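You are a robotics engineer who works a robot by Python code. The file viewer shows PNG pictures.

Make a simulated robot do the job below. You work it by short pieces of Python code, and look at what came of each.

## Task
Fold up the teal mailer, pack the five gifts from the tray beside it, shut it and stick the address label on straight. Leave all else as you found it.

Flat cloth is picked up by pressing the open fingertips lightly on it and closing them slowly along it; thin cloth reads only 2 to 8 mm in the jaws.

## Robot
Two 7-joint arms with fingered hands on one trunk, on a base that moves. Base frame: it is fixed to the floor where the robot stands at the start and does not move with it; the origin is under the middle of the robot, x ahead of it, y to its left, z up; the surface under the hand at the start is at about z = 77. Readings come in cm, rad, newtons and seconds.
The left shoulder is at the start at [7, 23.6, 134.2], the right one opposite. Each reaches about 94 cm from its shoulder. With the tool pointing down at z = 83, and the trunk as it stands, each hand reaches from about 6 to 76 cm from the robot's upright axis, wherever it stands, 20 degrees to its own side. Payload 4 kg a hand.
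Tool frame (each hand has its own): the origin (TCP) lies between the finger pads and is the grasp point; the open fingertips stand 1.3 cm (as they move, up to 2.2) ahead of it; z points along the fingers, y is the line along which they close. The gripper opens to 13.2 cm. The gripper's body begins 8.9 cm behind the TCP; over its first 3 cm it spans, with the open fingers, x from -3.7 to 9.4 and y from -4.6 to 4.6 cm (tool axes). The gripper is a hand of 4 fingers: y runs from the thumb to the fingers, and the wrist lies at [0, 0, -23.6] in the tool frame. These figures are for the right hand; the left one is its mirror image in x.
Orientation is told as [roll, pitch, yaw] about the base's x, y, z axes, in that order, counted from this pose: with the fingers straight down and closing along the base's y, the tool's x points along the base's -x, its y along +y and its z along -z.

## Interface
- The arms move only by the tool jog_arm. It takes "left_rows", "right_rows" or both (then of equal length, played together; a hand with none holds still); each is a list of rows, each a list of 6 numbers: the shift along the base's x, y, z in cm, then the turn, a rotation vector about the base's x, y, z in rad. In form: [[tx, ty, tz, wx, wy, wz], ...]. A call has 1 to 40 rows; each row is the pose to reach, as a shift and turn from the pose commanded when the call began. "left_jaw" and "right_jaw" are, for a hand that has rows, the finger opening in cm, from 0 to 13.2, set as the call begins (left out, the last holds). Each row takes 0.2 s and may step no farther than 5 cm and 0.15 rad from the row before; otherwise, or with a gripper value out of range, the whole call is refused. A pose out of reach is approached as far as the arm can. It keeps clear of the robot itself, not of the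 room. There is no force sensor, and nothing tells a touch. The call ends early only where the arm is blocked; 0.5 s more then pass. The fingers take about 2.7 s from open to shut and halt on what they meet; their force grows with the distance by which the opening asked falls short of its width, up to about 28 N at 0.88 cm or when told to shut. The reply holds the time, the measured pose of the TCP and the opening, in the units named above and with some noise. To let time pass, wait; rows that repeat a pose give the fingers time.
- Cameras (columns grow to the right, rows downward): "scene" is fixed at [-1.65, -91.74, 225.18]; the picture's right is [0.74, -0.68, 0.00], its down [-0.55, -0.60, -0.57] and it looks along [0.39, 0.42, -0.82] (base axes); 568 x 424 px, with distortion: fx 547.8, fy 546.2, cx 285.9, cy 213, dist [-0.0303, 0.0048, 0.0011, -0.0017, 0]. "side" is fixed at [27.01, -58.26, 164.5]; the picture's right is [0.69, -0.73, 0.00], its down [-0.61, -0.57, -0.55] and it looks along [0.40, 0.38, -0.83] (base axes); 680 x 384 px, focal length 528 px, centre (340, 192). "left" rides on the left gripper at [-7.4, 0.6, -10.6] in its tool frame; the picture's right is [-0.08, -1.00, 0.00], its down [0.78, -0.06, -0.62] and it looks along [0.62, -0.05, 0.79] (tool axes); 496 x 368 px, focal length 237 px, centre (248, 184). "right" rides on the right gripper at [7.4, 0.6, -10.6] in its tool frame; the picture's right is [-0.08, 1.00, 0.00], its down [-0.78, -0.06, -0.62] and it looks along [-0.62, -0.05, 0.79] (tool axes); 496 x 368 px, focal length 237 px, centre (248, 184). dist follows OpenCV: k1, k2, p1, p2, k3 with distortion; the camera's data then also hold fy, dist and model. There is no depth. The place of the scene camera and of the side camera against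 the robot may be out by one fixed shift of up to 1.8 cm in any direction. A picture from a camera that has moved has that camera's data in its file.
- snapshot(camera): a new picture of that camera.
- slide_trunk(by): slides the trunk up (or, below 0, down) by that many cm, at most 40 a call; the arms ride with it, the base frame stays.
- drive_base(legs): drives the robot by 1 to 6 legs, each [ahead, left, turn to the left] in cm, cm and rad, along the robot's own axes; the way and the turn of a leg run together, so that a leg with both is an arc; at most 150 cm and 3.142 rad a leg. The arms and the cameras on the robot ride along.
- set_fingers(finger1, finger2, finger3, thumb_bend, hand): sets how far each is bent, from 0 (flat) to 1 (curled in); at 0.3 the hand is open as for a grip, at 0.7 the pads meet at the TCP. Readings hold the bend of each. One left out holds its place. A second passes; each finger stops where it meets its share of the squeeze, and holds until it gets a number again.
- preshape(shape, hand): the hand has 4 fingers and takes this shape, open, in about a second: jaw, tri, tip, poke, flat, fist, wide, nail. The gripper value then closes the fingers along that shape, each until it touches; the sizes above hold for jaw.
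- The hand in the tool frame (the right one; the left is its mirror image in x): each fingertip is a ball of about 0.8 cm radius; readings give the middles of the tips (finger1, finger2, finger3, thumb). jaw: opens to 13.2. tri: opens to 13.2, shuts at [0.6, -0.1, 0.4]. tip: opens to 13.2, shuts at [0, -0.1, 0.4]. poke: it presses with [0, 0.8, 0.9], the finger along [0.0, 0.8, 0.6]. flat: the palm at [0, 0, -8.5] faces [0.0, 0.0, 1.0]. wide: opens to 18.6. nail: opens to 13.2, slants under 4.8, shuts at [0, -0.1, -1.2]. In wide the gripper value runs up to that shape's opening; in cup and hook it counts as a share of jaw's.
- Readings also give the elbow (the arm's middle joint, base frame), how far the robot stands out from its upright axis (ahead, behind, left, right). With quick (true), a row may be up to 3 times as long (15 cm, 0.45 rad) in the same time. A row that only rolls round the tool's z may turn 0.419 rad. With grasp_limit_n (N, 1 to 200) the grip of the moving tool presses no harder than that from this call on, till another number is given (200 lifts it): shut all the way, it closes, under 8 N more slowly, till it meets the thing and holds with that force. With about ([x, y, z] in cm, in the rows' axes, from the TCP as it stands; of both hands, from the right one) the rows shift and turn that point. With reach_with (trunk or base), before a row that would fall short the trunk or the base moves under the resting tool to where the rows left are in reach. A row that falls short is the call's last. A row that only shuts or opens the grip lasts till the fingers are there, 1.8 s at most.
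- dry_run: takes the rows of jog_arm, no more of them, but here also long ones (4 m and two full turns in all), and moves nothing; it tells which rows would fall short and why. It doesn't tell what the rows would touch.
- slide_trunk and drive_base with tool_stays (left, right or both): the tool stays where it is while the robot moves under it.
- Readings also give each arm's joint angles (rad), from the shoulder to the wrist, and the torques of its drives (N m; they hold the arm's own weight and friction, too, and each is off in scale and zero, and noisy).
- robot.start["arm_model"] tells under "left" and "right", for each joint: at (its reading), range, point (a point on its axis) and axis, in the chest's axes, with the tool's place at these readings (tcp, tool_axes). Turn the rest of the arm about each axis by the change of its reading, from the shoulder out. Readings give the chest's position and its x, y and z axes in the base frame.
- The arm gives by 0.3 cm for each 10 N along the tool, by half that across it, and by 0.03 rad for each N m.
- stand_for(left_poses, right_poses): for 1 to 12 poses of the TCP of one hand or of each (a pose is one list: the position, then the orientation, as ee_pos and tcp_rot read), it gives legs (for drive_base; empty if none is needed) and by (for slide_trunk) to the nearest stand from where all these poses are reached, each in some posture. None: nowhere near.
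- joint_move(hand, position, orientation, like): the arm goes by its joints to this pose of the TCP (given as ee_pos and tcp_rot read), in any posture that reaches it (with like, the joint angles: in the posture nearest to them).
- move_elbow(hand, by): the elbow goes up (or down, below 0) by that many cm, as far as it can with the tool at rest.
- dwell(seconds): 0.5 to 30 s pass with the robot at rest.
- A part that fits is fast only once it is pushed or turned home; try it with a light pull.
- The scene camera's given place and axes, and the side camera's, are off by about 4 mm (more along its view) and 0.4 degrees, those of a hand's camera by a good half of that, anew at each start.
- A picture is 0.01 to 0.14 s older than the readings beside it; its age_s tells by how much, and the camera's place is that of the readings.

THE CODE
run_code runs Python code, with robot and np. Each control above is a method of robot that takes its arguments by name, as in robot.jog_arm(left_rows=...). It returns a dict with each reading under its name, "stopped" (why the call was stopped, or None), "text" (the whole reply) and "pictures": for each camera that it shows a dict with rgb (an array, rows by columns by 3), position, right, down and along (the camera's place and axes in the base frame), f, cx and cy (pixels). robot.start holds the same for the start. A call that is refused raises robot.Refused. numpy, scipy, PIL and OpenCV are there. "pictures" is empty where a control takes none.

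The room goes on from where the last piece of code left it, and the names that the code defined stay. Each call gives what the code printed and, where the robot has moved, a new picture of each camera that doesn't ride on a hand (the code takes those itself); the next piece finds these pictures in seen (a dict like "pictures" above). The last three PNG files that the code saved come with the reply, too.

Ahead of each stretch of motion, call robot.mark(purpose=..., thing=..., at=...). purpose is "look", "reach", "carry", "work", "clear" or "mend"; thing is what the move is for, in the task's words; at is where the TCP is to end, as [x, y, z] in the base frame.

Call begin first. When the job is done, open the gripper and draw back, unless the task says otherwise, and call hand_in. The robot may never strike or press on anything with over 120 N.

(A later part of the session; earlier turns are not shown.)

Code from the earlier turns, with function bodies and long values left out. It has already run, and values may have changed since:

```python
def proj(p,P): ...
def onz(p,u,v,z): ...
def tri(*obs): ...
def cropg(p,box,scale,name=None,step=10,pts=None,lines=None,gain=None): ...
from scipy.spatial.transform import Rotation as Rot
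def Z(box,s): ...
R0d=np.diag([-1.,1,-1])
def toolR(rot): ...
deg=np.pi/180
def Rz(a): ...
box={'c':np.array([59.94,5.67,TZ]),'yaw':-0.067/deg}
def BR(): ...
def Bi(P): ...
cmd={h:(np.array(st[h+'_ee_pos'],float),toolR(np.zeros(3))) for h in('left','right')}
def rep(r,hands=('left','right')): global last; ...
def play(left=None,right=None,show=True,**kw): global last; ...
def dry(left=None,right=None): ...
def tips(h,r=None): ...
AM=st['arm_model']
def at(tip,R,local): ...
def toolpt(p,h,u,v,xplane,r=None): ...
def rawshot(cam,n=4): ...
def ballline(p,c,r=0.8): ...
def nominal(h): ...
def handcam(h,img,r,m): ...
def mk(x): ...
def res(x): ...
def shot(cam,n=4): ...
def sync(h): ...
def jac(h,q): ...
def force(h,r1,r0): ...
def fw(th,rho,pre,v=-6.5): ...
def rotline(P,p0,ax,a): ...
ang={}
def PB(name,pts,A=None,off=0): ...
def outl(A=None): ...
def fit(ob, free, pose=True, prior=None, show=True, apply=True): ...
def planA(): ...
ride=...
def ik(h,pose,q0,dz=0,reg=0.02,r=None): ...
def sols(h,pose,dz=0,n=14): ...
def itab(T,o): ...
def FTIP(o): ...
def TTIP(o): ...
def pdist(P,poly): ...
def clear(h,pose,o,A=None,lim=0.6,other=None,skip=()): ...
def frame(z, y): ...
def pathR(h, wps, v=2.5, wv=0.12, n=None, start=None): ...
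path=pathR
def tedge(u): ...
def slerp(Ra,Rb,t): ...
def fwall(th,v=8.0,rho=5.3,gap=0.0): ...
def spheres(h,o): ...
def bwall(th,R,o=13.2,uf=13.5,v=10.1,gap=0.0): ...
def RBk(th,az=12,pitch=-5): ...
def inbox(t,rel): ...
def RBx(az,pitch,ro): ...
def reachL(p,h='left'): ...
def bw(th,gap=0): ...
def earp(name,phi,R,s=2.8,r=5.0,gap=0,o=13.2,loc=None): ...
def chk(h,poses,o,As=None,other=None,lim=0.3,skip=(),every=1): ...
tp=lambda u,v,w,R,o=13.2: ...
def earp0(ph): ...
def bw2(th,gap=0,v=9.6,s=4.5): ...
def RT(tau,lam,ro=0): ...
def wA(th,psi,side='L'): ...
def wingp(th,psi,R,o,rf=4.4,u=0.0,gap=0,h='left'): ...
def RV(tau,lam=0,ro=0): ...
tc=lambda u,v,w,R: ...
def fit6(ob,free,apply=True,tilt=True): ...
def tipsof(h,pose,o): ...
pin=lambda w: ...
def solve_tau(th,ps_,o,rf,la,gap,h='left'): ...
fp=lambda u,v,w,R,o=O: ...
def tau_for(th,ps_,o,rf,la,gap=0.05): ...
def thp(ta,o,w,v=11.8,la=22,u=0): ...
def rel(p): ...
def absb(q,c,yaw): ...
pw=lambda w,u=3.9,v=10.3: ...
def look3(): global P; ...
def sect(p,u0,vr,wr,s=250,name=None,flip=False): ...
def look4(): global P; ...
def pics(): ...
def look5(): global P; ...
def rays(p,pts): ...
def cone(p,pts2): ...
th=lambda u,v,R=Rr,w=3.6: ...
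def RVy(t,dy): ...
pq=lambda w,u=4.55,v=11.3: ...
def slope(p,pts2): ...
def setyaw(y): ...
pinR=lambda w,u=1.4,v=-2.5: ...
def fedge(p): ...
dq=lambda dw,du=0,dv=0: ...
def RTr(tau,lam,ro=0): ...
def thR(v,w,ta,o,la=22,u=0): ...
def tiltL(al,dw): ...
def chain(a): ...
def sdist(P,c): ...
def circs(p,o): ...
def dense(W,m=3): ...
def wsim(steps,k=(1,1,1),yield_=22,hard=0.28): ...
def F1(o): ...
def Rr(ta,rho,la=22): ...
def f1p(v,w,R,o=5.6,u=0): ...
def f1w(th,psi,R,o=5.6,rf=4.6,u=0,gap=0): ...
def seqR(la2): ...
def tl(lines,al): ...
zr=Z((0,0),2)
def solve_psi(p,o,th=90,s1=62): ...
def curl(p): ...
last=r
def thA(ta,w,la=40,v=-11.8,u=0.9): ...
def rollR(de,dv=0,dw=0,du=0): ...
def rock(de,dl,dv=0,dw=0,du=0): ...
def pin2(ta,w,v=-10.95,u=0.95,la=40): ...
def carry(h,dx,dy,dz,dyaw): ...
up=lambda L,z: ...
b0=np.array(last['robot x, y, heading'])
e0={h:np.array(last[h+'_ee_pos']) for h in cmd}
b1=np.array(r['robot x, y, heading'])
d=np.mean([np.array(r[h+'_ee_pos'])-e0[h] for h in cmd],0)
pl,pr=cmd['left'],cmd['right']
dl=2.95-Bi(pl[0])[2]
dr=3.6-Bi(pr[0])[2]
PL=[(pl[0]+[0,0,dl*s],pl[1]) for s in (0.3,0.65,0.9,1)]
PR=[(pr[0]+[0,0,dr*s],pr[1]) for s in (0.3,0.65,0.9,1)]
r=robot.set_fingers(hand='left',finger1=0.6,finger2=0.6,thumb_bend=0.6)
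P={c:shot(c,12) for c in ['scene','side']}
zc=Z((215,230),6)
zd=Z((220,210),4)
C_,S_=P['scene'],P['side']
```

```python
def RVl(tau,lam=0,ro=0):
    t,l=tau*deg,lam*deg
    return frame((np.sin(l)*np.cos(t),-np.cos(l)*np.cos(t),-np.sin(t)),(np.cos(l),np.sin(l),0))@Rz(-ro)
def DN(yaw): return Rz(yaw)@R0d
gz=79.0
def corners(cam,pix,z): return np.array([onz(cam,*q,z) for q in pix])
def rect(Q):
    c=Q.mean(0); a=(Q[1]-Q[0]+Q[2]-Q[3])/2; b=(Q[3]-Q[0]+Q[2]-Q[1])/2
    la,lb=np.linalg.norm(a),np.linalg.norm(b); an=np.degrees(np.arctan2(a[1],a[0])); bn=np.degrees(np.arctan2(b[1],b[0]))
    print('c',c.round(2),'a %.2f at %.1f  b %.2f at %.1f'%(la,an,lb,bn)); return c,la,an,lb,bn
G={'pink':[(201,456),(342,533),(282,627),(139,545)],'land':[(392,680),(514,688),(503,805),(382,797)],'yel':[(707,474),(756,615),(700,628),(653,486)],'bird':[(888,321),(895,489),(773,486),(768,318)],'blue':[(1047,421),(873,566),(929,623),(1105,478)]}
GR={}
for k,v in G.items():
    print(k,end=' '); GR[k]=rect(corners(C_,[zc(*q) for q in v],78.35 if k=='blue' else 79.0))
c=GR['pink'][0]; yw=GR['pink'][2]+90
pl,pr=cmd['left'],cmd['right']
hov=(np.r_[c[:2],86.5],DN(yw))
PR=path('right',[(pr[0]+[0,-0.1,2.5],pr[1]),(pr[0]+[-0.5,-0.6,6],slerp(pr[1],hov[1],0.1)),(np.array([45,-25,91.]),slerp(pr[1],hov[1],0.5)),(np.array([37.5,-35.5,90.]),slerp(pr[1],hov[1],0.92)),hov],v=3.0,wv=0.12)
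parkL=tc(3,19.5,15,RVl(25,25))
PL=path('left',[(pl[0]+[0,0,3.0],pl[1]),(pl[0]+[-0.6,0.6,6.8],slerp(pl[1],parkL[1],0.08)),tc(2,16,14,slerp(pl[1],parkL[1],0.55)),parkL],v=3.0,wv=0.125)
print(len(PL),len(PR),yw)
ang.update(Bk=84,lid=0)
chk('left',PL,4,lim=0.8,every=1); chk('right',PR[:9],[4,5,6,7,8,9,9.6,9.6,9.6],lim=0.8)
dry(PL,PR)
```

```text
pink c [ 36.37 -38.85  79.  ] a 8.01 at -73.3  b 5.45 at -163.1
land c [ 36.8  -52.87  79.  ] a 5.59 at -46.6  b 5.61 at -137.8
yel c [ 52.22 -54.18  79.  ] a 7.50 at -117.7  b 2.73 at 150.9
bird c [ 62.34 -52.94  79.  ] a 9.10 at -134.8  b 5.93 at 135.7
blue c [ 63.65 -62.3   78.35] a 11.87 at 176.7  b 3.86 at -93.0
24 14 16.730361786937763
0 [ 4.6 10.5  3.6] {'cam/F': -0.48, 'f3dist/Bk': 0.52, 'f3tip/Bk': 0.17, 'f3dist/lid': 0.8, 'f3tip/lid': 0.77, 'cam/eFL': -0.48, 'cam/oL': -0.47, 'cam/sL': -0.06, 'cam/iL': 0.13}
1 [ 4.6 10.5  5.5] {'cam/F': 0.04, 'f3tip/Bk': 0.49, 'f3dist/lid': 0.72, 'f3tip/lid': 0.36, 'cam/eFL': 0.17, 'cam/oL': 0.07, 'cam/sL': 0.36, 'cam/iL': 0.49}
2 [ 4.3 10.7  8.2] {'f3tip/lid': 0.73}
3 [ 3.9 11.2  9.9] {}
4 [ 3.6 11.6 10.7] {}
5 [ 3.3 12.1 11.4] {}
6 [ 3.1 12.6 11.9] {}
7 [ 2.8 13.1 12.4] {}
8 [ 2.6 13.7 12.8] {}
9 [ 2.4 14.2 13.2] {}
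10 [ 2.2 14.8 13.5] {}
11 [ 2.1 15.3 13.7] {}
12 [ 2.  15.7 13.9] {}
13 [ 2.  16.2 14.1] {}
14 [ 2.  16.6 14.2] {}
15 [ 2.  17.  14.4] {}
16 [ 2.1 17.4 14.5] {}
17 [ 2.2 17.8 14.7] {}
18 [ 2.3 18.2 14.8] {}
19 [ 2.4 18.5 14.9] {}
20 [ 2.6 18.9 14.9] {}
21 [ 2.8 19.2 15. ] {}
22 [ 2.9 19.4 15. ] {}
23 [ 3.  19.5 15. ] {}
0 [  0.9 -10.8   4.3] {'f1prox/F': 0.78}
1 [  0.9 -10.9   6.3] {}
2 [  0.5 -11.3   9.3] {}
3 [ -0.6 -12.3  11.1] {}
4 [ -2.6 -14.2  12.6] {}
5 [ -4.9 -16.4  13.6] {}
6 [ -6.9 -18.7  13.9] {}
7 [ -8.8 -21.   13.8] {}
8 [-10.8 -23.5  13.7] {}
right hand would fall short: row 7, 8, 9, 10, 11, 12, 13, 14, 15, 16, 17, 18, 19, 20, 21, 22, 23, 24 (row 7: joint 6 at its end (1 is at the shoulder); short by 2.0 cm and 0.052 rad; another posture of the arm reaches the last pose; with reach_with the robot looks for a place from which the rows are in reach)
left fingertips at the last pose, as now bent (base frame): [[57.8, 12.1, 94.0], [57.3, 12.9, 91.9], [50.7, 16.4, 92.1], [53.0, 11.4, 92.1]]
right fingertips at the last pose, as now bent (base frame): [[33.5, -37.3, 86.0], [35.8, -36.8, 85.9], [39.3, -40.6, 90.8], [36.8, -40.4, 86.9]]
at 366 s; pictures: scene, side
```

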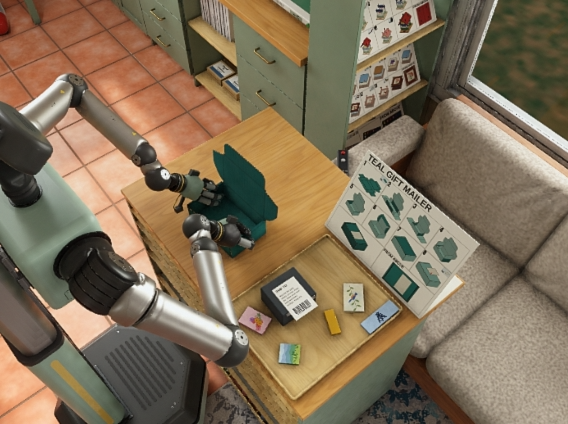

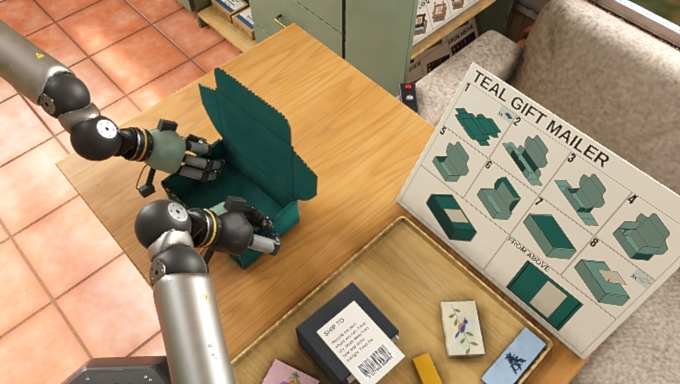

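```python
def rpy(R): return Rot.from_matrix(R@R0d.T).as_euler('xyz')
picks={'pink':(36.4,-38.9,16.7),'land':(36.8,-52.9,-47),'land2':(36.8,-52.9,43),'yel':(52.2,-54.2,-118),'bird':(62.3,-52.9,-45),'blue':(63.6,-60,-3),'put0':(52,-7,0),'put90':(52,-7,-90)}
def best(h,pose,dz,dy,n=10):
    r=dict(last); r['chest position']=np.array([0.25,-6.9+dy,123.5]); lo,hi=np.array(AM[h]['range']).T; rng=np.random.default_rng(0); out=[]
    for i in range(n):
        q0=np.array([0.5,rng.uniform(0,1.4),rng.uniform(-1.8,0),1.5,rng.uniform(-1,1),rng.uniform(-1.8,0),rng.uniform(-2.5,2.5)])
        q,e,el=ik(h,pose,q0,dz,r=r)
        if e<0.2: out.append((np.min(np.minimum(q-lo,hi-q)),q,el))
    out.sort(key=lambda a:-a[0]); return out[0] if out else None
for dy,dz in [(0,0),(0,8),(-10,0),(-10,8),(-10,15)]:
    print('dy',dy,'dz',dz)
    for k,(x,y,yw_) in picks.items():
        for z in ((78.5,90) if k in('pink','put0') else (78.5,)):
            b=best('right',(np.array([x,y,z]),DN(yw_)),dz,dy)
            print('  ',k,z,None if b is None else (round(b[0],2),b[1].round(2),b[2].round()))
```

```text
dy 0 dz 0
   pink 78.5 (0.18, array([ 1.17,  1.17, -1.61,  2.14, -1.28, -0.33,  0.62]), array([ 22., -61., 118.]))
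   pink 90 (0.0, array([ 1.6 ,  1.24, -1.71,  2.32, -1.47, -0.06,  0.79]), array([ 21., -62., 125.]))
   land 78.5 (0.28, array([ 1.03,  1.43, -1.47,  1.93, -1.18, -0.2 ,  1.27]), array([ 14., -65., 121.]))
   land2 78.5 (0.29, array([ 1.07,  1.43, -1.51,  1.93, -1.18, -0.19, -0.3 ]), array([ 14., -65., 121.]))
   yel 78.5 (0.1, array([ 0.35,  0.17,  0.44,  1.51,  0.04, -1.91, -0.02]), array([ 21., -38.,  93.]))
   bird 78.5 (0.25, array([ 0.64,  0.22,  0.38,  1.07, -0.26, -1.75, -0.96]), array([ 29., -40.,  99.]))
   blue 78.5 (0.44, array([ 0.83,  0.41,  0.37,  0.66, -0.61, -1.57, -1.46]), array([ 32., -46., 105.]))
   put0 78.5 (0.09, array([ 1.34,  0.13, -1.67,  1.31, -1.37, -0.18,  1.17]), array([ 41., -32., 116.]))
   put0 90 (0.0, array([ 1.59,  0.16, -1.66,  1.48, -1.47,  0.03,  1.31]), array([ 42., -33., 124.]))
   put90 78.5 (0.09, array([ 0.36, -0.18, -0.47,  1.52,  0.07, -1.91,  0.44]), array([ 21., -23.,  93.]))
dy 0 dz 8
   pink 78.5 (0.43, array([ 1.12,  1.09, -1.79,  1.96, -1.04, -0.41,  0.49]), array([ 23., -60., 124.]))
   pink 90 (0.13, array([ 1.33,  1.2 , -1.68,  2.2 , -1.33, -0.26,  0.68]), array([ 22., -62., 128.]))
   land 78.5 (0.48, array([ 0.9 ,  1.32, -1.52,  1.77, -0.99, -0.25,  1.18]), array([ 16., -64., 125.]))
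   land2 78.5 (0.52, array([ 1.05,  1.32, -1.72,  1.77, -0.95, -0.22, -0.37]), array([ 17., -63., 126.]))
   yel 78.5 (0.31, array([ 0.33,  0.16,  0.39,  1.33,  0.25, -1.7 , -0.18]), array([ 20., -38., 101.]))
   bird 78.5 (0.56, array([ 0.69,  0.32,  0.28,  0.72, -0.66, -1.45, -0.55]), array([ 30., -43., 109.]))
   blue 78.5 (0.23, array([ 0.93,  0.42,  0.24,  0.27, -0.21, -1.26, -1.79]), array([ 34., -46., 116.]))
   put0 78.5 (0.23, array([ 0.34, -0.17, -0.54,  1.33,  0.35, -1.71, -1.36]), array([ 21., -24., 101.]))
   put0 90 (0.06, array([ 1.41,  0.14, -1.67,  1.37, -1.41, -0.12,  1.22]), array([ 41., -32., 126.]))
   put90 78.5 (0.23, array([ 0.34, -0.17, -0.55,  1.33,  0.38, -1.71,  0.19]), array([ 21., -24., 101.]))
dy -10 dz 0
   pink 78.5 (0.16, array([ 1.31,  0.88, -1.77,  2.17, -1.31, -0.36,  0.97]), array([ 30., -65., 117.]))
   pink 90 (0.0, array([ 1.59,  0.92, -1.7 ,  2.36, -1.47, -0.06,  1.15]), array([ 30., -66., 125.]))
   land 78.5 (0.14, array([ 0.92,  1.25, -1.31,  2.08, -1.33, -0.33,  1.57]), array([ 18., -73., 117.]))
   land2 78.5 (0.24, array([ 1.22,  1.26, -1.67,  2.09, -1.23, -0.29,  0.02]), array([ 19., -73., 120.]))
   yel 78.5 (0.05, array([ 0.27,  0.13,  0.17,  1.66,  0.26, -1.96,  0.04]), array([ 19., -46.,  92.]))
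   bird 78.5 (0.19, array([ 0.56,  0.09,  0.23,  1.25, -0.12, -1.82, -0.91]), array([ 28., -45.,  96.]))
   blue 78.5 (0.26, array([ 0.68,  0.2 ,  0.4 ,  1.01, -0.53, -1.75, -1.42]), array([ 30., -49., 100.]))
   put0 78.5 (0.09, array([ 0.49, -0.31, -0.68,  1.26,  0.4 , -1.84, -1.23]), array([ 24., -29.,  96.]))
   put0 90 (0.0, array([ 1.59, -0.14, -1.67,  1.16, -1.47,  0.06,  1.3 ]), array([ 41., -33., 124.]))
   put90 78.5 (0.09, array([ 0.54, -0.31, -0.76,  1.21,  0.69, -1.85,  0.12]), array([ 25., -28.,  97.]))
dy -10 dz 8
   pink 78.5 (0.3, array([ 1.1 ,  0.83, -1.76,  1.98, -1.17, -0.49,  0.78]), array([ 29., -64., 120.]))
   pink 90 (0.1, array([ 1.4 ,  0.89, -1.76,  2.24, -1.36, -0.28,  1.03]), array([ 30., -66., 128.]))
   land 78.5 (0.4, array([ 0.96,  1.17, -1.58,  1.91, -1.07, -0.39,  1.45]), array([ 20., -71., 123.]))
   land2 78.5 (0.47, array([ 1.15,  1.16, -1.82,  1.92, -0.99, -0.35, -0.08]), array([ 21., -71., 125.]))
   yel 78.5 (0.26, array([ 0.24,  0.04,  0.32,  1.49, -0.12, -1.74,  0.28]), array([ 18., -44.,  99.]))
   bird 78.5 (0.48, array([ 0.66,  0.23,  0.2 ,  0.83, -0.99, -1.48, -0.09]), array([ 30., -49., 107.]))
   blue 78.5 (0.55, array([ 0.7 ,  0.28,  0.25,  0.72, -0.61, -1.45, -1.28]), array([ 30., -51., 109.]))
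   put0 78.5 (0.15, array([ 1.08, -0.25, -1.42,  0.66, -1.32, -0.48,  0.8 ]), array([ 36., -29., 117.]))
   put0 90 (0.08, array([ 0.53, -0.3 , -0.7 ,  1.32,  0.42, -1.93, -1.22]), array([ 25., -29., 105.]))
   put90 78.5 (0.13, array([ 0.82, -0.27, -0.74,  0.68, -1.3 , -1.17,  1.98]), array([ 32., -30., 111.]))
dy -10 dz 15
   pink 78.5 (0.47, array([ 0.97,  0.77, -1.78,  1.79, -1.  , -0.53,  0.6 ]), array([ 29., -63., 124.]))
   pink 90 (0.22, array([ 1.23,  0.86, -1.78,  2.09, -1.24, -0.42,  0.89]), array([ 30., -65., 130.]))
   land 78.5 (0.5, array([ 0.69,  1.07, -1.41,  1.72, -0.97, -0.45,  1.28]), array([ 19., -70., 125.]))
   land2 78.5 (0.63, array([ 0.99,  1.06, -1.82,  1.74, -0.83, -0.37, -0.19]), array([ 23., -70., 128.]))
   yel 78.5 (0.45, array([ 0.24,  0.05,  0.28,  1.3 ,  0.08, -1.55,  0.13]), array([ 18., -44., 106.]))
   bird 78.5 (0.61, array([ 0.63,  0.21,  0.1 ,  0.68, -0.51, -1.31, -0.49]), array([ 29., -49., 114.]))
   blue 78.5 (0.27, array([ 0.83,  0.28,  0.13,  0.31, -0.27, -1.16, -1.57]), array([ 33., -51., 119.]))
   put0 78.5 (0.11, array([ 0.76, -0.29, -0.79,  0.53, -0.89, -1.1 ,  0.03]), array([ 31., -29., 117.]))
   put0 90 (0.08, array([ 0.47, -0.32, -0.66,  1.18,  0.38, -1.74, -1.23]), array([ 24., -28., 111.]))
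   put90 78.5 (0.12, array([ 0.65, -0.29, -0.65,  0.66, -0.7 , -1.26,  1.36]), array([ 29., -29., 114.]))
at 366 s; pictures: none, as the robot has not moved
```

```python
robot.mark(purpose='clear',thing='the mailer',at=[float(x) for x in cmd['right'][0]+[0,0,9]])
r=robot.set_fingers(hand='right',thumb_bend=0.52); last=r; print(r['right_bend'],r['right_fingertips'],Bi(tips('right')).round(2))
assert Bi(tips('right'))[3,1]<-12.6
r=ride(robot.slide_trunk,by=9)
P={c:shot(c,8) for c in ['scene','side','right','left']}
cropg(P['side'],(140,40,380,330),3,'a.png',gain=0.7);
cropg(P['right'],(0,0,496,368),2,'b.png',gain=0.55,step=20);cropg(P['left'],(0,0,496,368),2,'c.png',gain=0.55,step=20);
```

```text
[0.61, 0.61, 1.0, 0.51] [[2.24, 2.52, 0.29], [0.01, 2.26, 0.39], [-2.28, -2.22, -4.59], [-0.01, -2.92, -0.19]] [[ -0.54  -8.51   1.48]
 [  1.23  -8.56   2.87]
 [ -0.26 -12.13   8.8 ]
 [  0.84 -13.6    4.14]]
left pos [56.51  3.55 89.07] err [ 0.08 -0.12  0.32] roterr [-0.007  0.003 -0.001] w 4.02 box [ 4.77 10.36 11.97]
   q [1.325, 0.689, -2.014, 1.995, -0.297, -0.974, 0.733] tau [18.32, 1.65, 8.26, 1.55, 1.22, -0.33, 0.2]
right pos [ 52.64 -17.42  89.56] err [ 0.08  0.02 -0.07] roterr [ 0.002 -0.002  0.001] w 5.31 box [  1.02 -10.63  12.46]
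   q [0.49, 0.646, -1.164, 2.061, 0.031, -1.492, -0.442] tau [11.86, 1.35, 8.2, 5.37, 0.89, -0.41, -0.05]
['clock: 368.1']
[-0.05, -6.93, -0.0] [0.51, -4.52, 132.57]
at 368 s; pictures: scene, side, a.png, b.png, c.png
```

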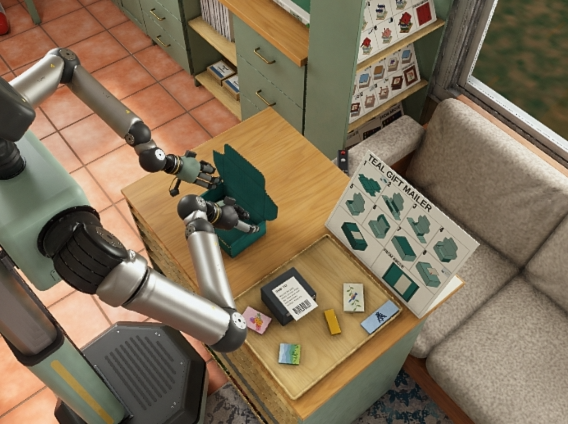

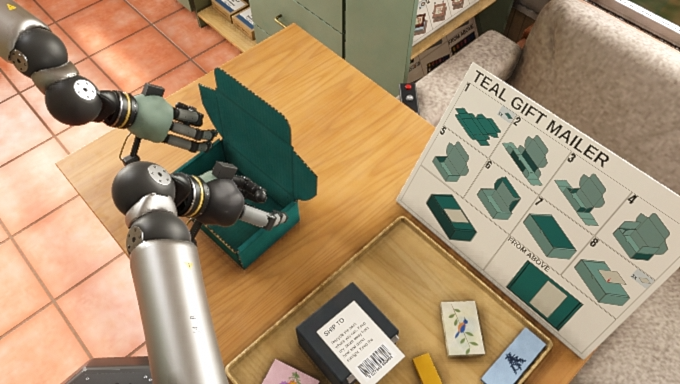

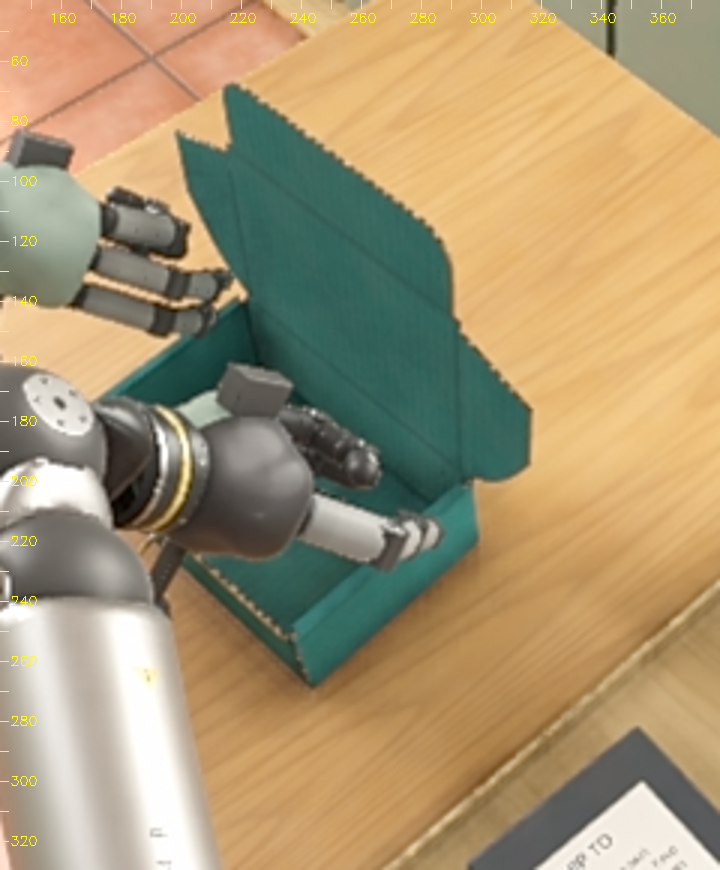

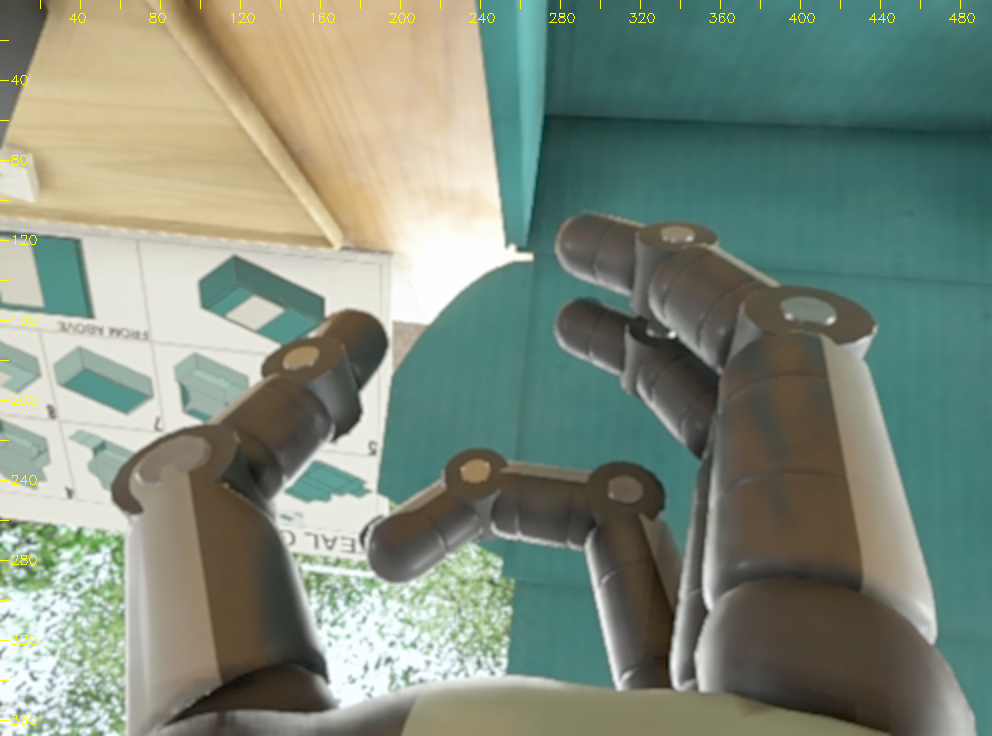

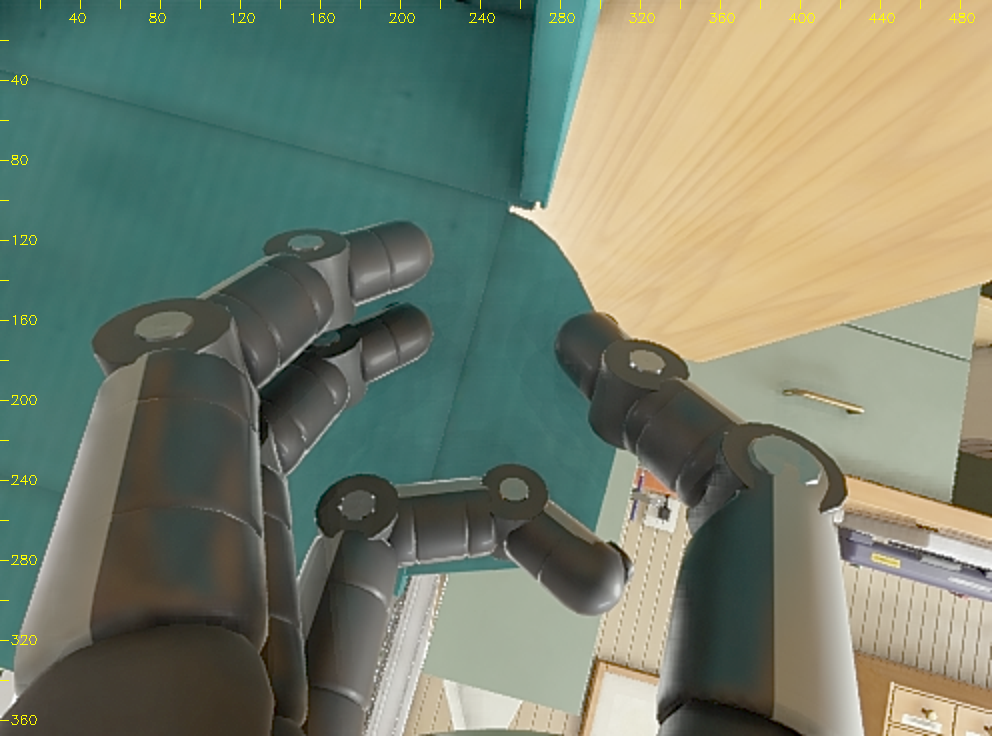

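```python
def sync(h): cmd[h]=(np.array(last[h+'_ee_pos']),toolR(last[h+'_tcp_rot']))
sync('left'); cmd['right']=(np.array(last['right_ee_pos']),cmd['right'][1])
print(last['chest axes'])
pl,pr=cmd['left'],cmd['right']
hov=(np.r_[c[:2],85.5],DN(yw))
PR=path('right',[(np.array([46,-25,90.5]),slerp(pr[1],hov[1],0.3)),(np.array([37.8,-35,89.3]),slerp(pr[1],hov[1],0.85)),hov],v=2.6,wv=0.12)
PL=path('left',[tc(2.0,14.5,14,slerp(pl[1],parkL[1],0.4)),parkL],v=3.0,wv=0.14)
print(len(PL),len(PR)); chk('left',PL,4,lim=1.0,every=2)
r=dry(PL,PR)
```

```text
[[1.0, -0.0024, -0.0036], [0.0023, 0.9998, -0.0185], [0.0037, 0.0184, 0.9998]]
20 13
0 [ 4.6 10.5 12.1] {'f3tip/lid': 0.89}
2 [ 3.7 11.5 12.6] {}
4 [ 2.7 12.7 13.3] {}
6 [ 2.1 13.8 13.8] {}
8 [ 2.  14.9 14.1] {}
10 [ 2.  15.9 14.4] {}
12 [ 2.1 16.9 14.6] {}
14 [ 2.2 17.8 14.8] {}
16 [ 2.5 18.7 15. ] {}
18 [ 2.9 19.4 15. ] {}
19 [ 3.  19.5 15. ] {}
every row is in reach
left fingertips at the last pose, as now bent (base frame): [[57.5, 12.3, 94.1], [57.1, 13.2, 92.0], [50.5, 16.5, 92.2], [52.5, 11.2, 92.1]]
right fingertips at the last pose, as now bent (base frame): [[33.4, -37.4, 84.9], [35.6, -36.8, 84.9], [39.2, -40.7, 89.9], [37.4, -42.9, 85.0]]
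at 368 s; pictures: scene, side
```

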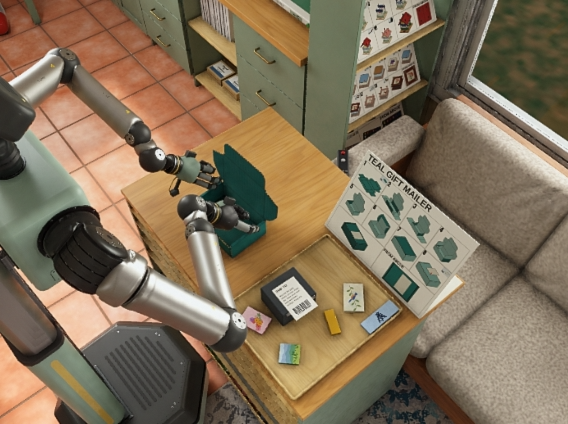

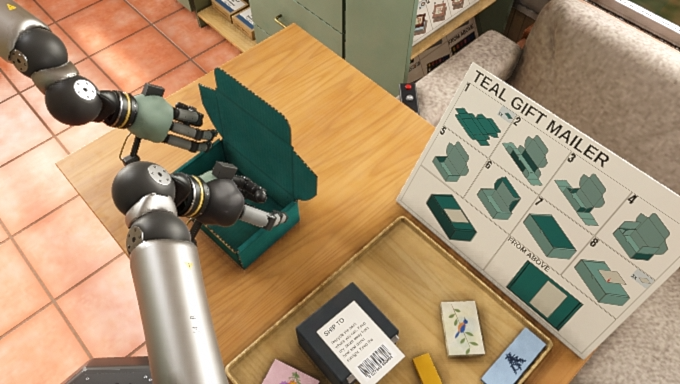

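```python
PR=path('right',[(np.array([46,-25,90.5]),slerp(pr[1],hov[1],0.3)),(np.array([37.8,-35,89.3]),slerp(pr[1],hov[1],0.85)),hov],n=20)
robot.mark(purpose='reach',thing='pink gift',at=[float(c[0]),float(c[1]),78.5])
r=play(PL,PR,right_jaw=10.2,left_jaw=4.0)
print(r['right_shape'],r['right_fingertips'],r['left_shape'])
P={k:shot(k,8) for k in ['right','left','side']}
def grect(k,z):
    cc,la,an,lb,bn=GR[k]; a=np.array([np.cos(an*deg),np.sin(an*deg),0])*la/2; b=np.array([-np.sin(an*deg),np.cos(an*deg),0])*lb/2
    return [np.r_[cc[:2],z]+i*a+j*b for i,j in [(1,1),(1,-1),(-1,-1),(-1,1),(1,1)]]
cropg(P['right'],(0,0,496,368),2,'a.png',lines=[grect('pink',79),grect('land',79)],step=20);cropg(P['left'],(0,0,496,368),2,'b.png',gain=0.6,lines=outl(),step=20);
cropg(P['side'],(140,40,380,330),3,'c.png',gain=0.7,lines=outl());
```

```text
left pos [54.88 12.46 92.23] err [ 0.09 -0.24  0.13] roterr [ 0.005 -0.002  0.   ] w 3.92 box [ 3.09 19.27 15.13]
   q [0.967, 1.155, -1.602, 1.744, -0.131, 0.374, 2.515] tau [14.23, 7.67, 8.46, 1.52, 1.98, 0.45, 0.06]
right pos [ 36.4  -39.3   85.32] err [ 0.03 -0.45 -0.18] roterr [ 0.002 -0.005 -0.008] w 10.21 box [-15.09 -32.6    8.22]
   q [-0.188, -0.016, 0.288, 2.143, 0.162, -1.962, -2.293] tau [5.82, 1.43, 1.98, 6.63, 0.24, -0.41, 0.01]
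['clock: 373.1', "left joints allow a turn about the tool's z of: [5.76, -0.524]", "right joints allow a turn about the tool's z of: [5.411, -0.873]"]
wide [[2.27, 5.93, 0.61], [-0.03, 5.96, 0.47], [-2.32, 5.91, 0.61], [-0.02, -5.97, 0.45]] jaw
at 373 s; pictures: scene, side, a.png, b.png, c.png
```

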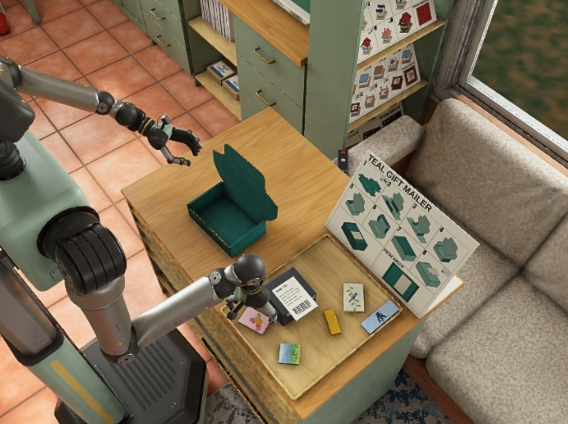

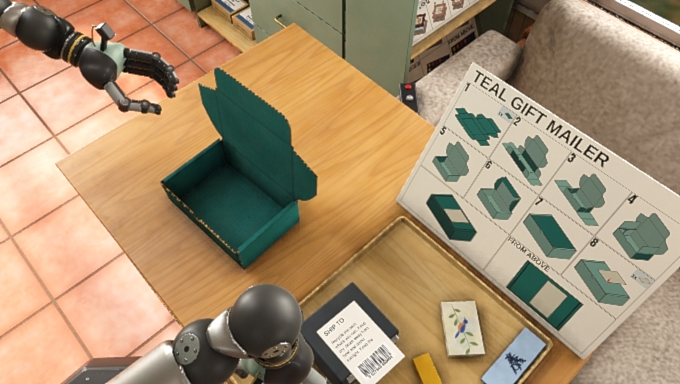

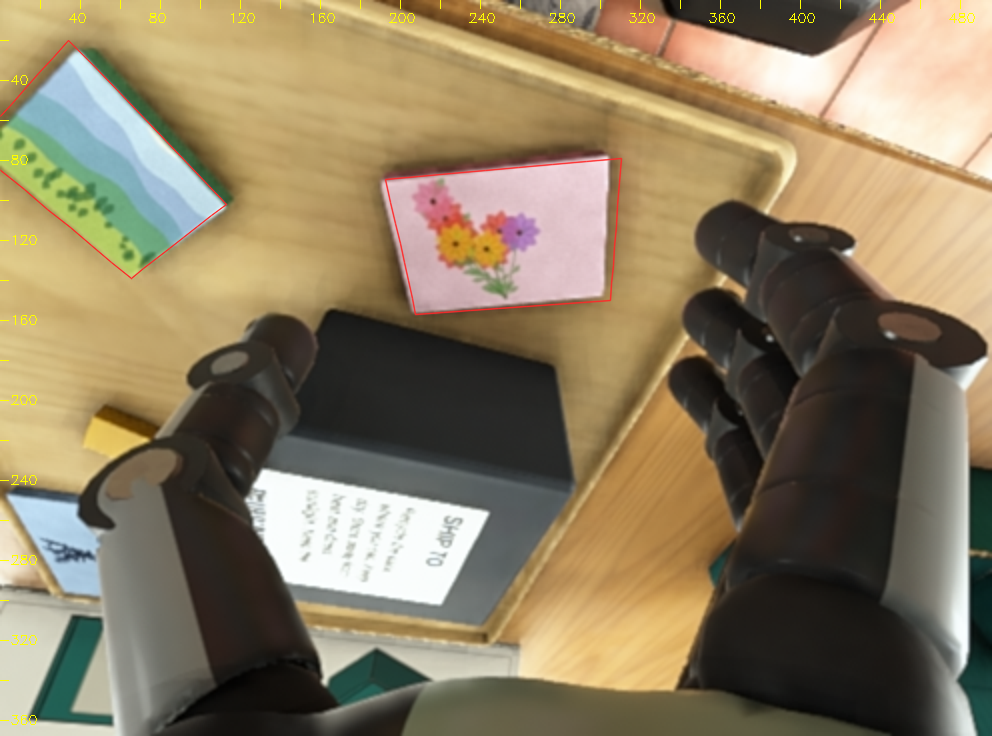

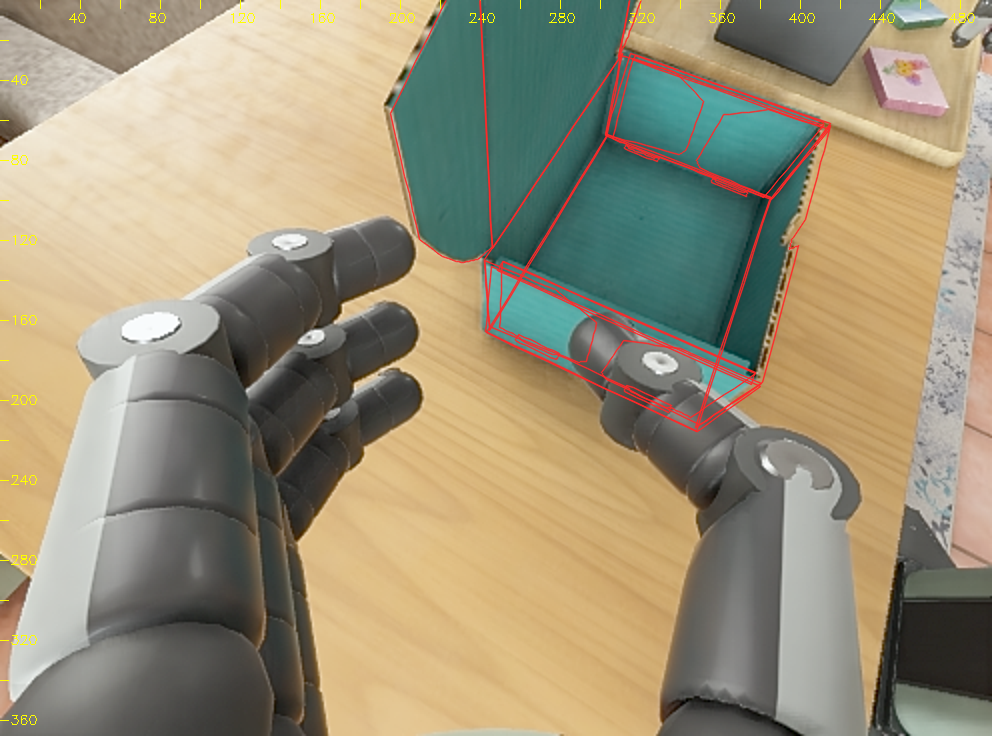

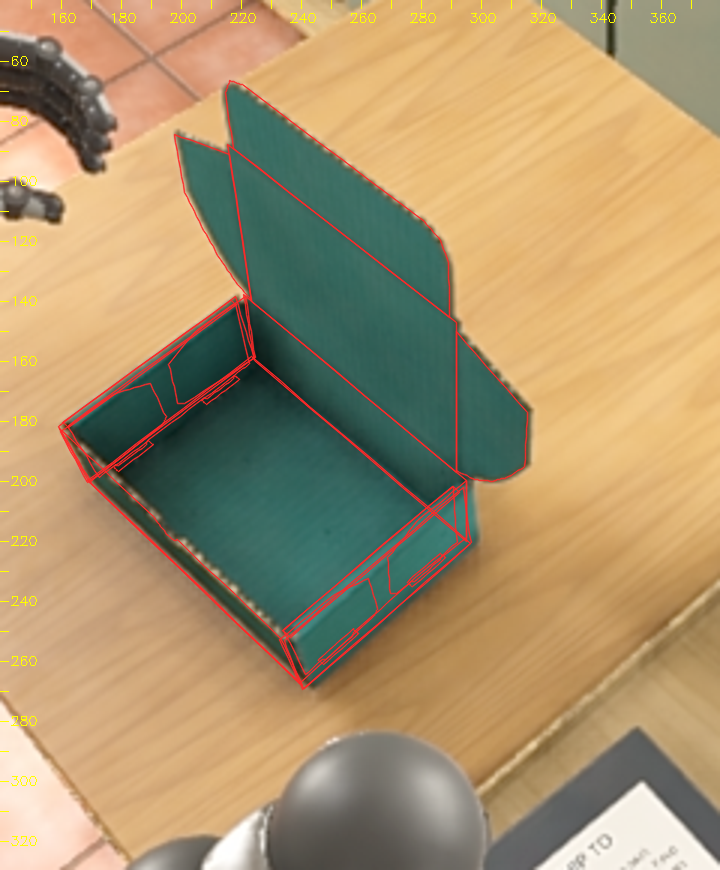

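```python
print(last['chest axes'],last['chest position'],last['right_elbow'])
R_,L_=P['right'],P['left']
Q=[]
for a,b in zip(G['pink'],[(603,297),(416,312),(387,179),(609,156)]):
    X,e=tri((C_,*zc(*a)),(R_,*zr(*b))); Q.append(X); print(X.round(2),np.round(e,1).tolist())
Q=np.array(Q); zt=Q[:,2].mean(); print(zt)
rect(corners(R_,[zr(*b) for b in [(603,297),(416,312),(387,179),(609,156)]],zt))
for a,b in [((392,680),(227,205)),((514,688),(131,276)),((382,797),(77,52))]:
    X,e=tri((C_,*zc(*a)),(R_,*zr(*b))); print('land',X.round(2),np.round(e,1).tolist())
cropg(L_,(400,0,496,95),9,'a.png',step=10); cropg(R_,(0,10,180,170),6,'b.png',step=10); cropg(L_,(220,10,430,230),4,'c.png',step=10,gain=0.6);
```

```text
[[1.0, -0.0024, -0.0026], [0.0023, 0.9998, -0.0191], [0.0026, 0.0191, 0.9998]] [0.21, -4.23, 132.4] [3.15, -30.41, 97.47]
[ 37.76 -34.43  79.04] [[0.3, 0.5], [1.8, 0.9]]
[ 40.12 -41.87  78.9 ] [[-0.0, 0.2], [0.3, 0.6]]
[ 34.94 -43.45  78.85] [[0.0, 0.0], [0.0, 0.0]]
[ 31.77 -37.29  82.89] [[0.2, -0.1], [0.5, -0.9]]
79.9198753458634
c [ 35.92 -39.14  79.92] a 7.18 at -72.6  b 5.07 at -162.8
land [ 36.95 -48.92  78.99] [[0.0, -0.0], [-0.0, -0.2]]
land [ 40.81 -53.05  78.88] [[-0.1, 0.2], [0.3, 0.8]]
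land [ 33.01 -52.71  78.85] [[0.4, -0.4], [-0.4, -2.7]]
at 373 s; pictures: a.png, b.png, c.png
```

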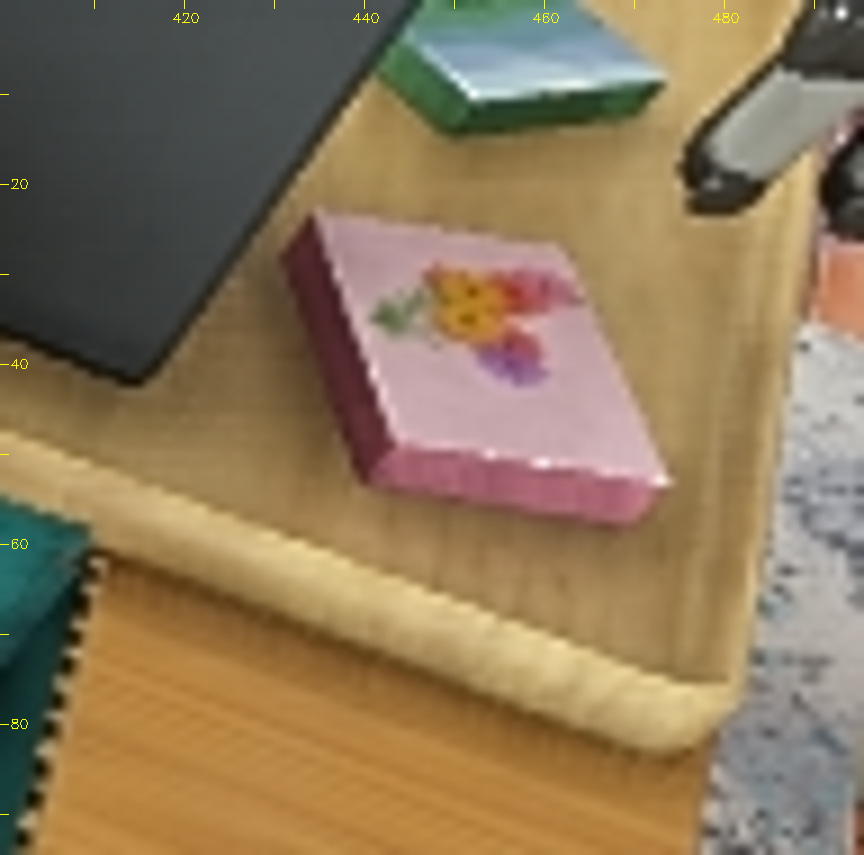

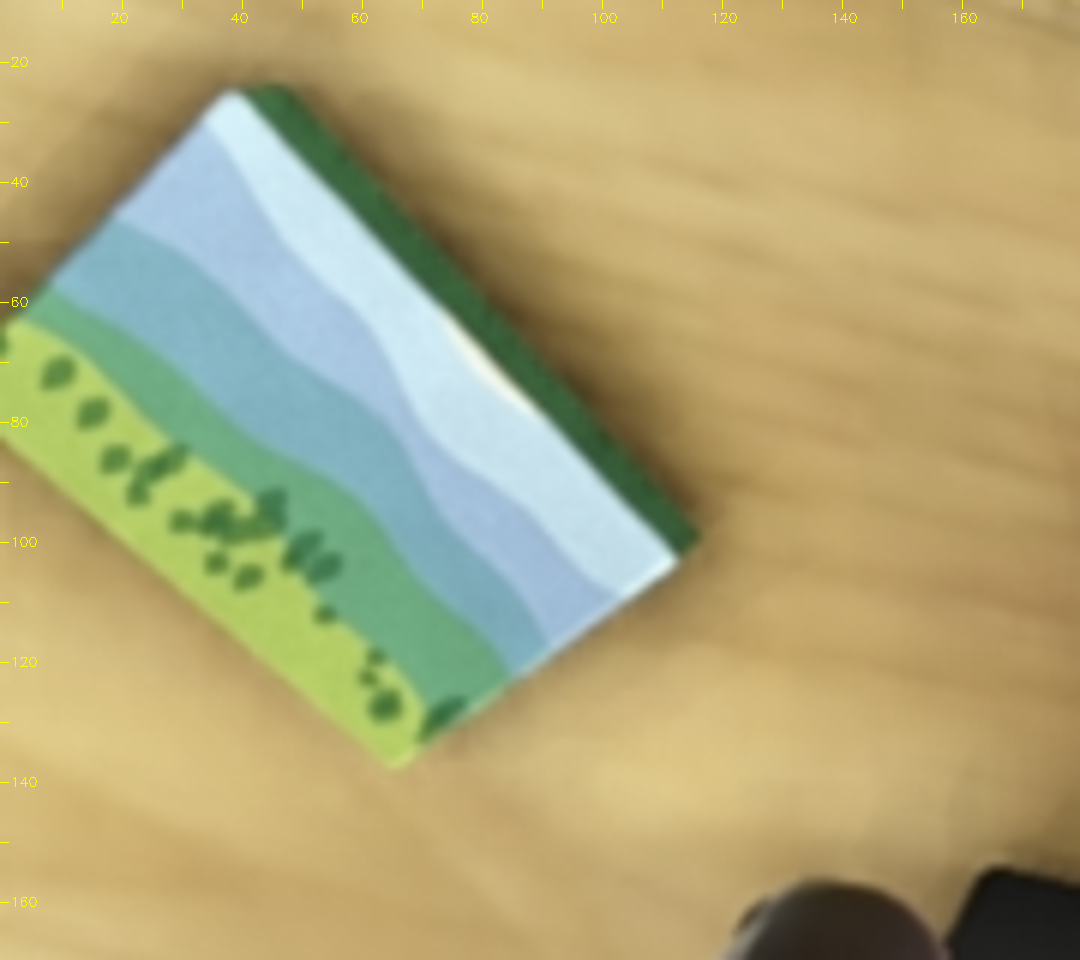

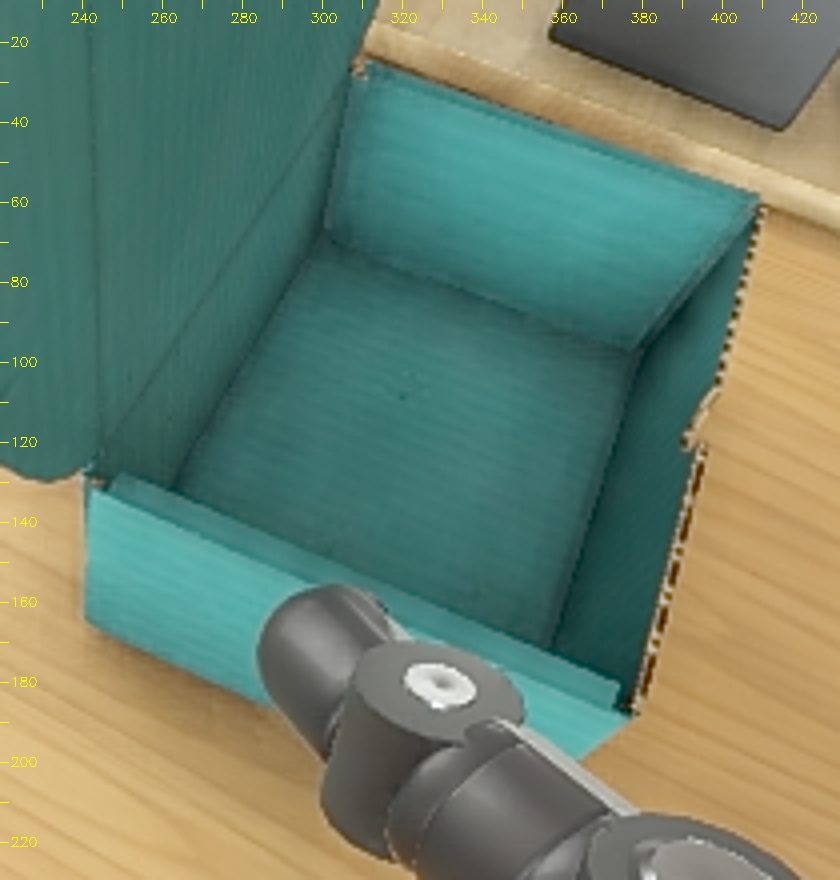

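```python
pk=rect(corners(R_,[zr(*b) for b in [(603,297),(416,312),(387,179),(609,156)]],78.93))
def thick(cam,top_,bot,z):
    X=onz(cam,*top_,z); hs=np.arange(0,4,0.02); e=[np.linalg.norm(proj(cam,X-[0,0,h])-bot) for h in hs]; return X.round(2),hs[np.argmin(e)].round(2),round(min(e),1)
zl=Z((400,0),9); zb=Z((0,10),6)
print(thick(L_,zl(397,441),zl(367,487),78.93),thick(L_,zl(672,483),zl(633,524),78.93),thick(L_,zl(315,211),zl(281,260),78.93))
print(thick(L_,zl(476,100),zl(447,136),78.9),thick(L_,zl(667,79),zl(638,119),78.9),thick(R_,zb(680,561),zb(704,538),78.9),thick(R_,zb(233,89),zb(283,84),78.9))
ze=Z((220,10),4); zf=Z((140,40),3); S2=P['side']
ob=[(L_,ze(86,620),'floor',[(7.03,10.9)]),(L_,ze(326,232),'floor',[(6.85,-10.05)]),(L_,ze(638,350),'floor',[(-6.85,-10.05)]),(L_,ze(763,210),'F',[(-13.5,-10.5)]),(L_,ze(636,714),'F',[(-13.5,10.5)]),(L_,ze(90,490),'oL',[(7.03,17.35)]),
(L_,ze(758,196),'oR',[(-7.03,-17.35)]),(L_,ze(105,458),'lid',[(13.45,9.65)]),(S2,zf(313,688),'floor',[(-7.03,-10.9)]),(S2,zf(478,541),'floor',[(7.03,-10.9)]),(S2,zf(61,428),'F',[(-13.5,10.5)]),(S2,zf(176,131),'dL',[(24.1,15.2)]),(S2,zf(532,409),'dR',[(24.1,-15.2)]),(S2,zf(455,320),'lid',[(26.85,-9.65)])]
fit6(ob,['F','Bk','lid'],apply=True,tilt=False)
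```

```text
c [ 36.34 -39.03  78.93] a 7.63 at -72.6  b 5.39 at -162.8
(array([ 38.44, -32.83,  78.93]), 0.86, 0.7) (array([ 33.38, -34.51,  78.93]), 0.84, 0.1) (array([ 40.8 , -40.11,  78.93]), 0.98, 0.2)
(array([ 38.01, -46.85,  78.9 ]), 0.74, 0.1) (array([ 34.08, -50.44,  78.9 ]), 0.78, 0.4) (array([ 37.08, -48.98,  78.9 ]), 0.72, 0.5) (array([ 33.07, -52.65,  78.9 ]), 0.74, 0.3)
c [52.13 -6.88 77.1 ] yaw 0.4 roll,pitch [-0. -0.] {'F': 87.3, 'Bk': 87.0, 'lid': -3.0} res [-1.5  0.6 -2.5  0.8  1.3  2.2  1.  -1.8  0.1  0.1  0.5 -0.8  1.4  0.6 -0.  -0.4  0.3 -0.6  0.6 -1.2  1.2 -0.1 -1.   1.2 -0.2 -0.1  1.4 -0.2]
at 373 s; pictures: none, as the robot has not moved
```

```python
print(tri((C_,*zc(408,576)),(R_,*zr(330,309))))
print(tri((C_,*zc(279,412)),(R_,*zr(556,366))),tri((R_,*zr(556,366)),(L_,*ze(783,131))),tri((C_,*zc(279,412)),(L_,*ze(783,131))))
print('pink',tri((R_,*zr(603,297)),(L_,*zl(397,441))),tri((R_,*zr(609,156)),(L_,*zl(672,483))),tri((R_,*zr(416,312)),(L_,*zl(315,211))))
print(tri((C_,*zc(201,456)),(L_,*zl(397,441))),tri((S_,*zd(224,598)),(R_,*zr(603,297))),tri((S_,*zd(399,684)),(R_,*zr(416,312))))
print('tray corner',tri((C_,*zc(36,478)),(R_,*zr(786,147))),tri((S_,*zd(24,642)),(R_,*zr(786,147))))
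print('label',tri((S_,*zd(386,487)),(R_,*zr(489,512))),tri((S_,*zd(537,362)),(R_,*zr(442,604))))
cropg(R_,(150,20,420,200),4,'a.png',step=10);
```

```text
(array([ 41.063, -45.488,  78.425]), [array([-0.1,  0.3]), array([0.4, 1. ])])
(array([ 42.367, -34.886,  78.004]), [array([0.4, 0.7]), array([2.1, 1.2])]) (array([ 42.648, -34.936,  77.449]), [array([ 0.1, -0.2]), array([-0.1, -0.1])]) (array([ 42.625, -34.509,  77.613]), [array([ 0.2, -0.1]), array([0.3, 0.3])])
pink (array([ 38.07 , -34.298,  78.258]), [array([ 0.3, -0.5]), array([-0.2, -0.2])]) (array([ 32.791, -36.034,  78.225]), [array([-0.3,  0.4]), array([0.1, 0.1])]) (array([ 40.464, -41.931,  78.204]), [array([ 0.3, -0.4]), array([-0.1, -0.2])])
(array([ 38.041, -34.01 ,  78.354]), [array([ 0.2, -0.1]), array([0.3, 0.2])]) (array([ 37.774, -34.413,  78.909]), [array([0.7, 0.5]), array([1.7, 0.2])]) (array([ 40.093, -41.825,  78.943]), [array([0.2, 0.6]), array([0.9, 0.7])])
tray corner (array([ 31.679, -28.602,  75.956]), [array([-0.2,  0.8]), array([0.4, 3.1])]) (array([ 31.376, -28.814,  76.084]), [array([ 0.5, -0.3]), array([ 1. , -1.2])])
label (array([ 44.041, -37.756,  85.355]), [array([0.9, 0.9]), array([2.5, 0.9])]) (array([ 51.715, -38.507,  85.253]), [array([0.6, 0.6]), array([1.4, 0.5])])
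at 373 s; pictures: a.png
```

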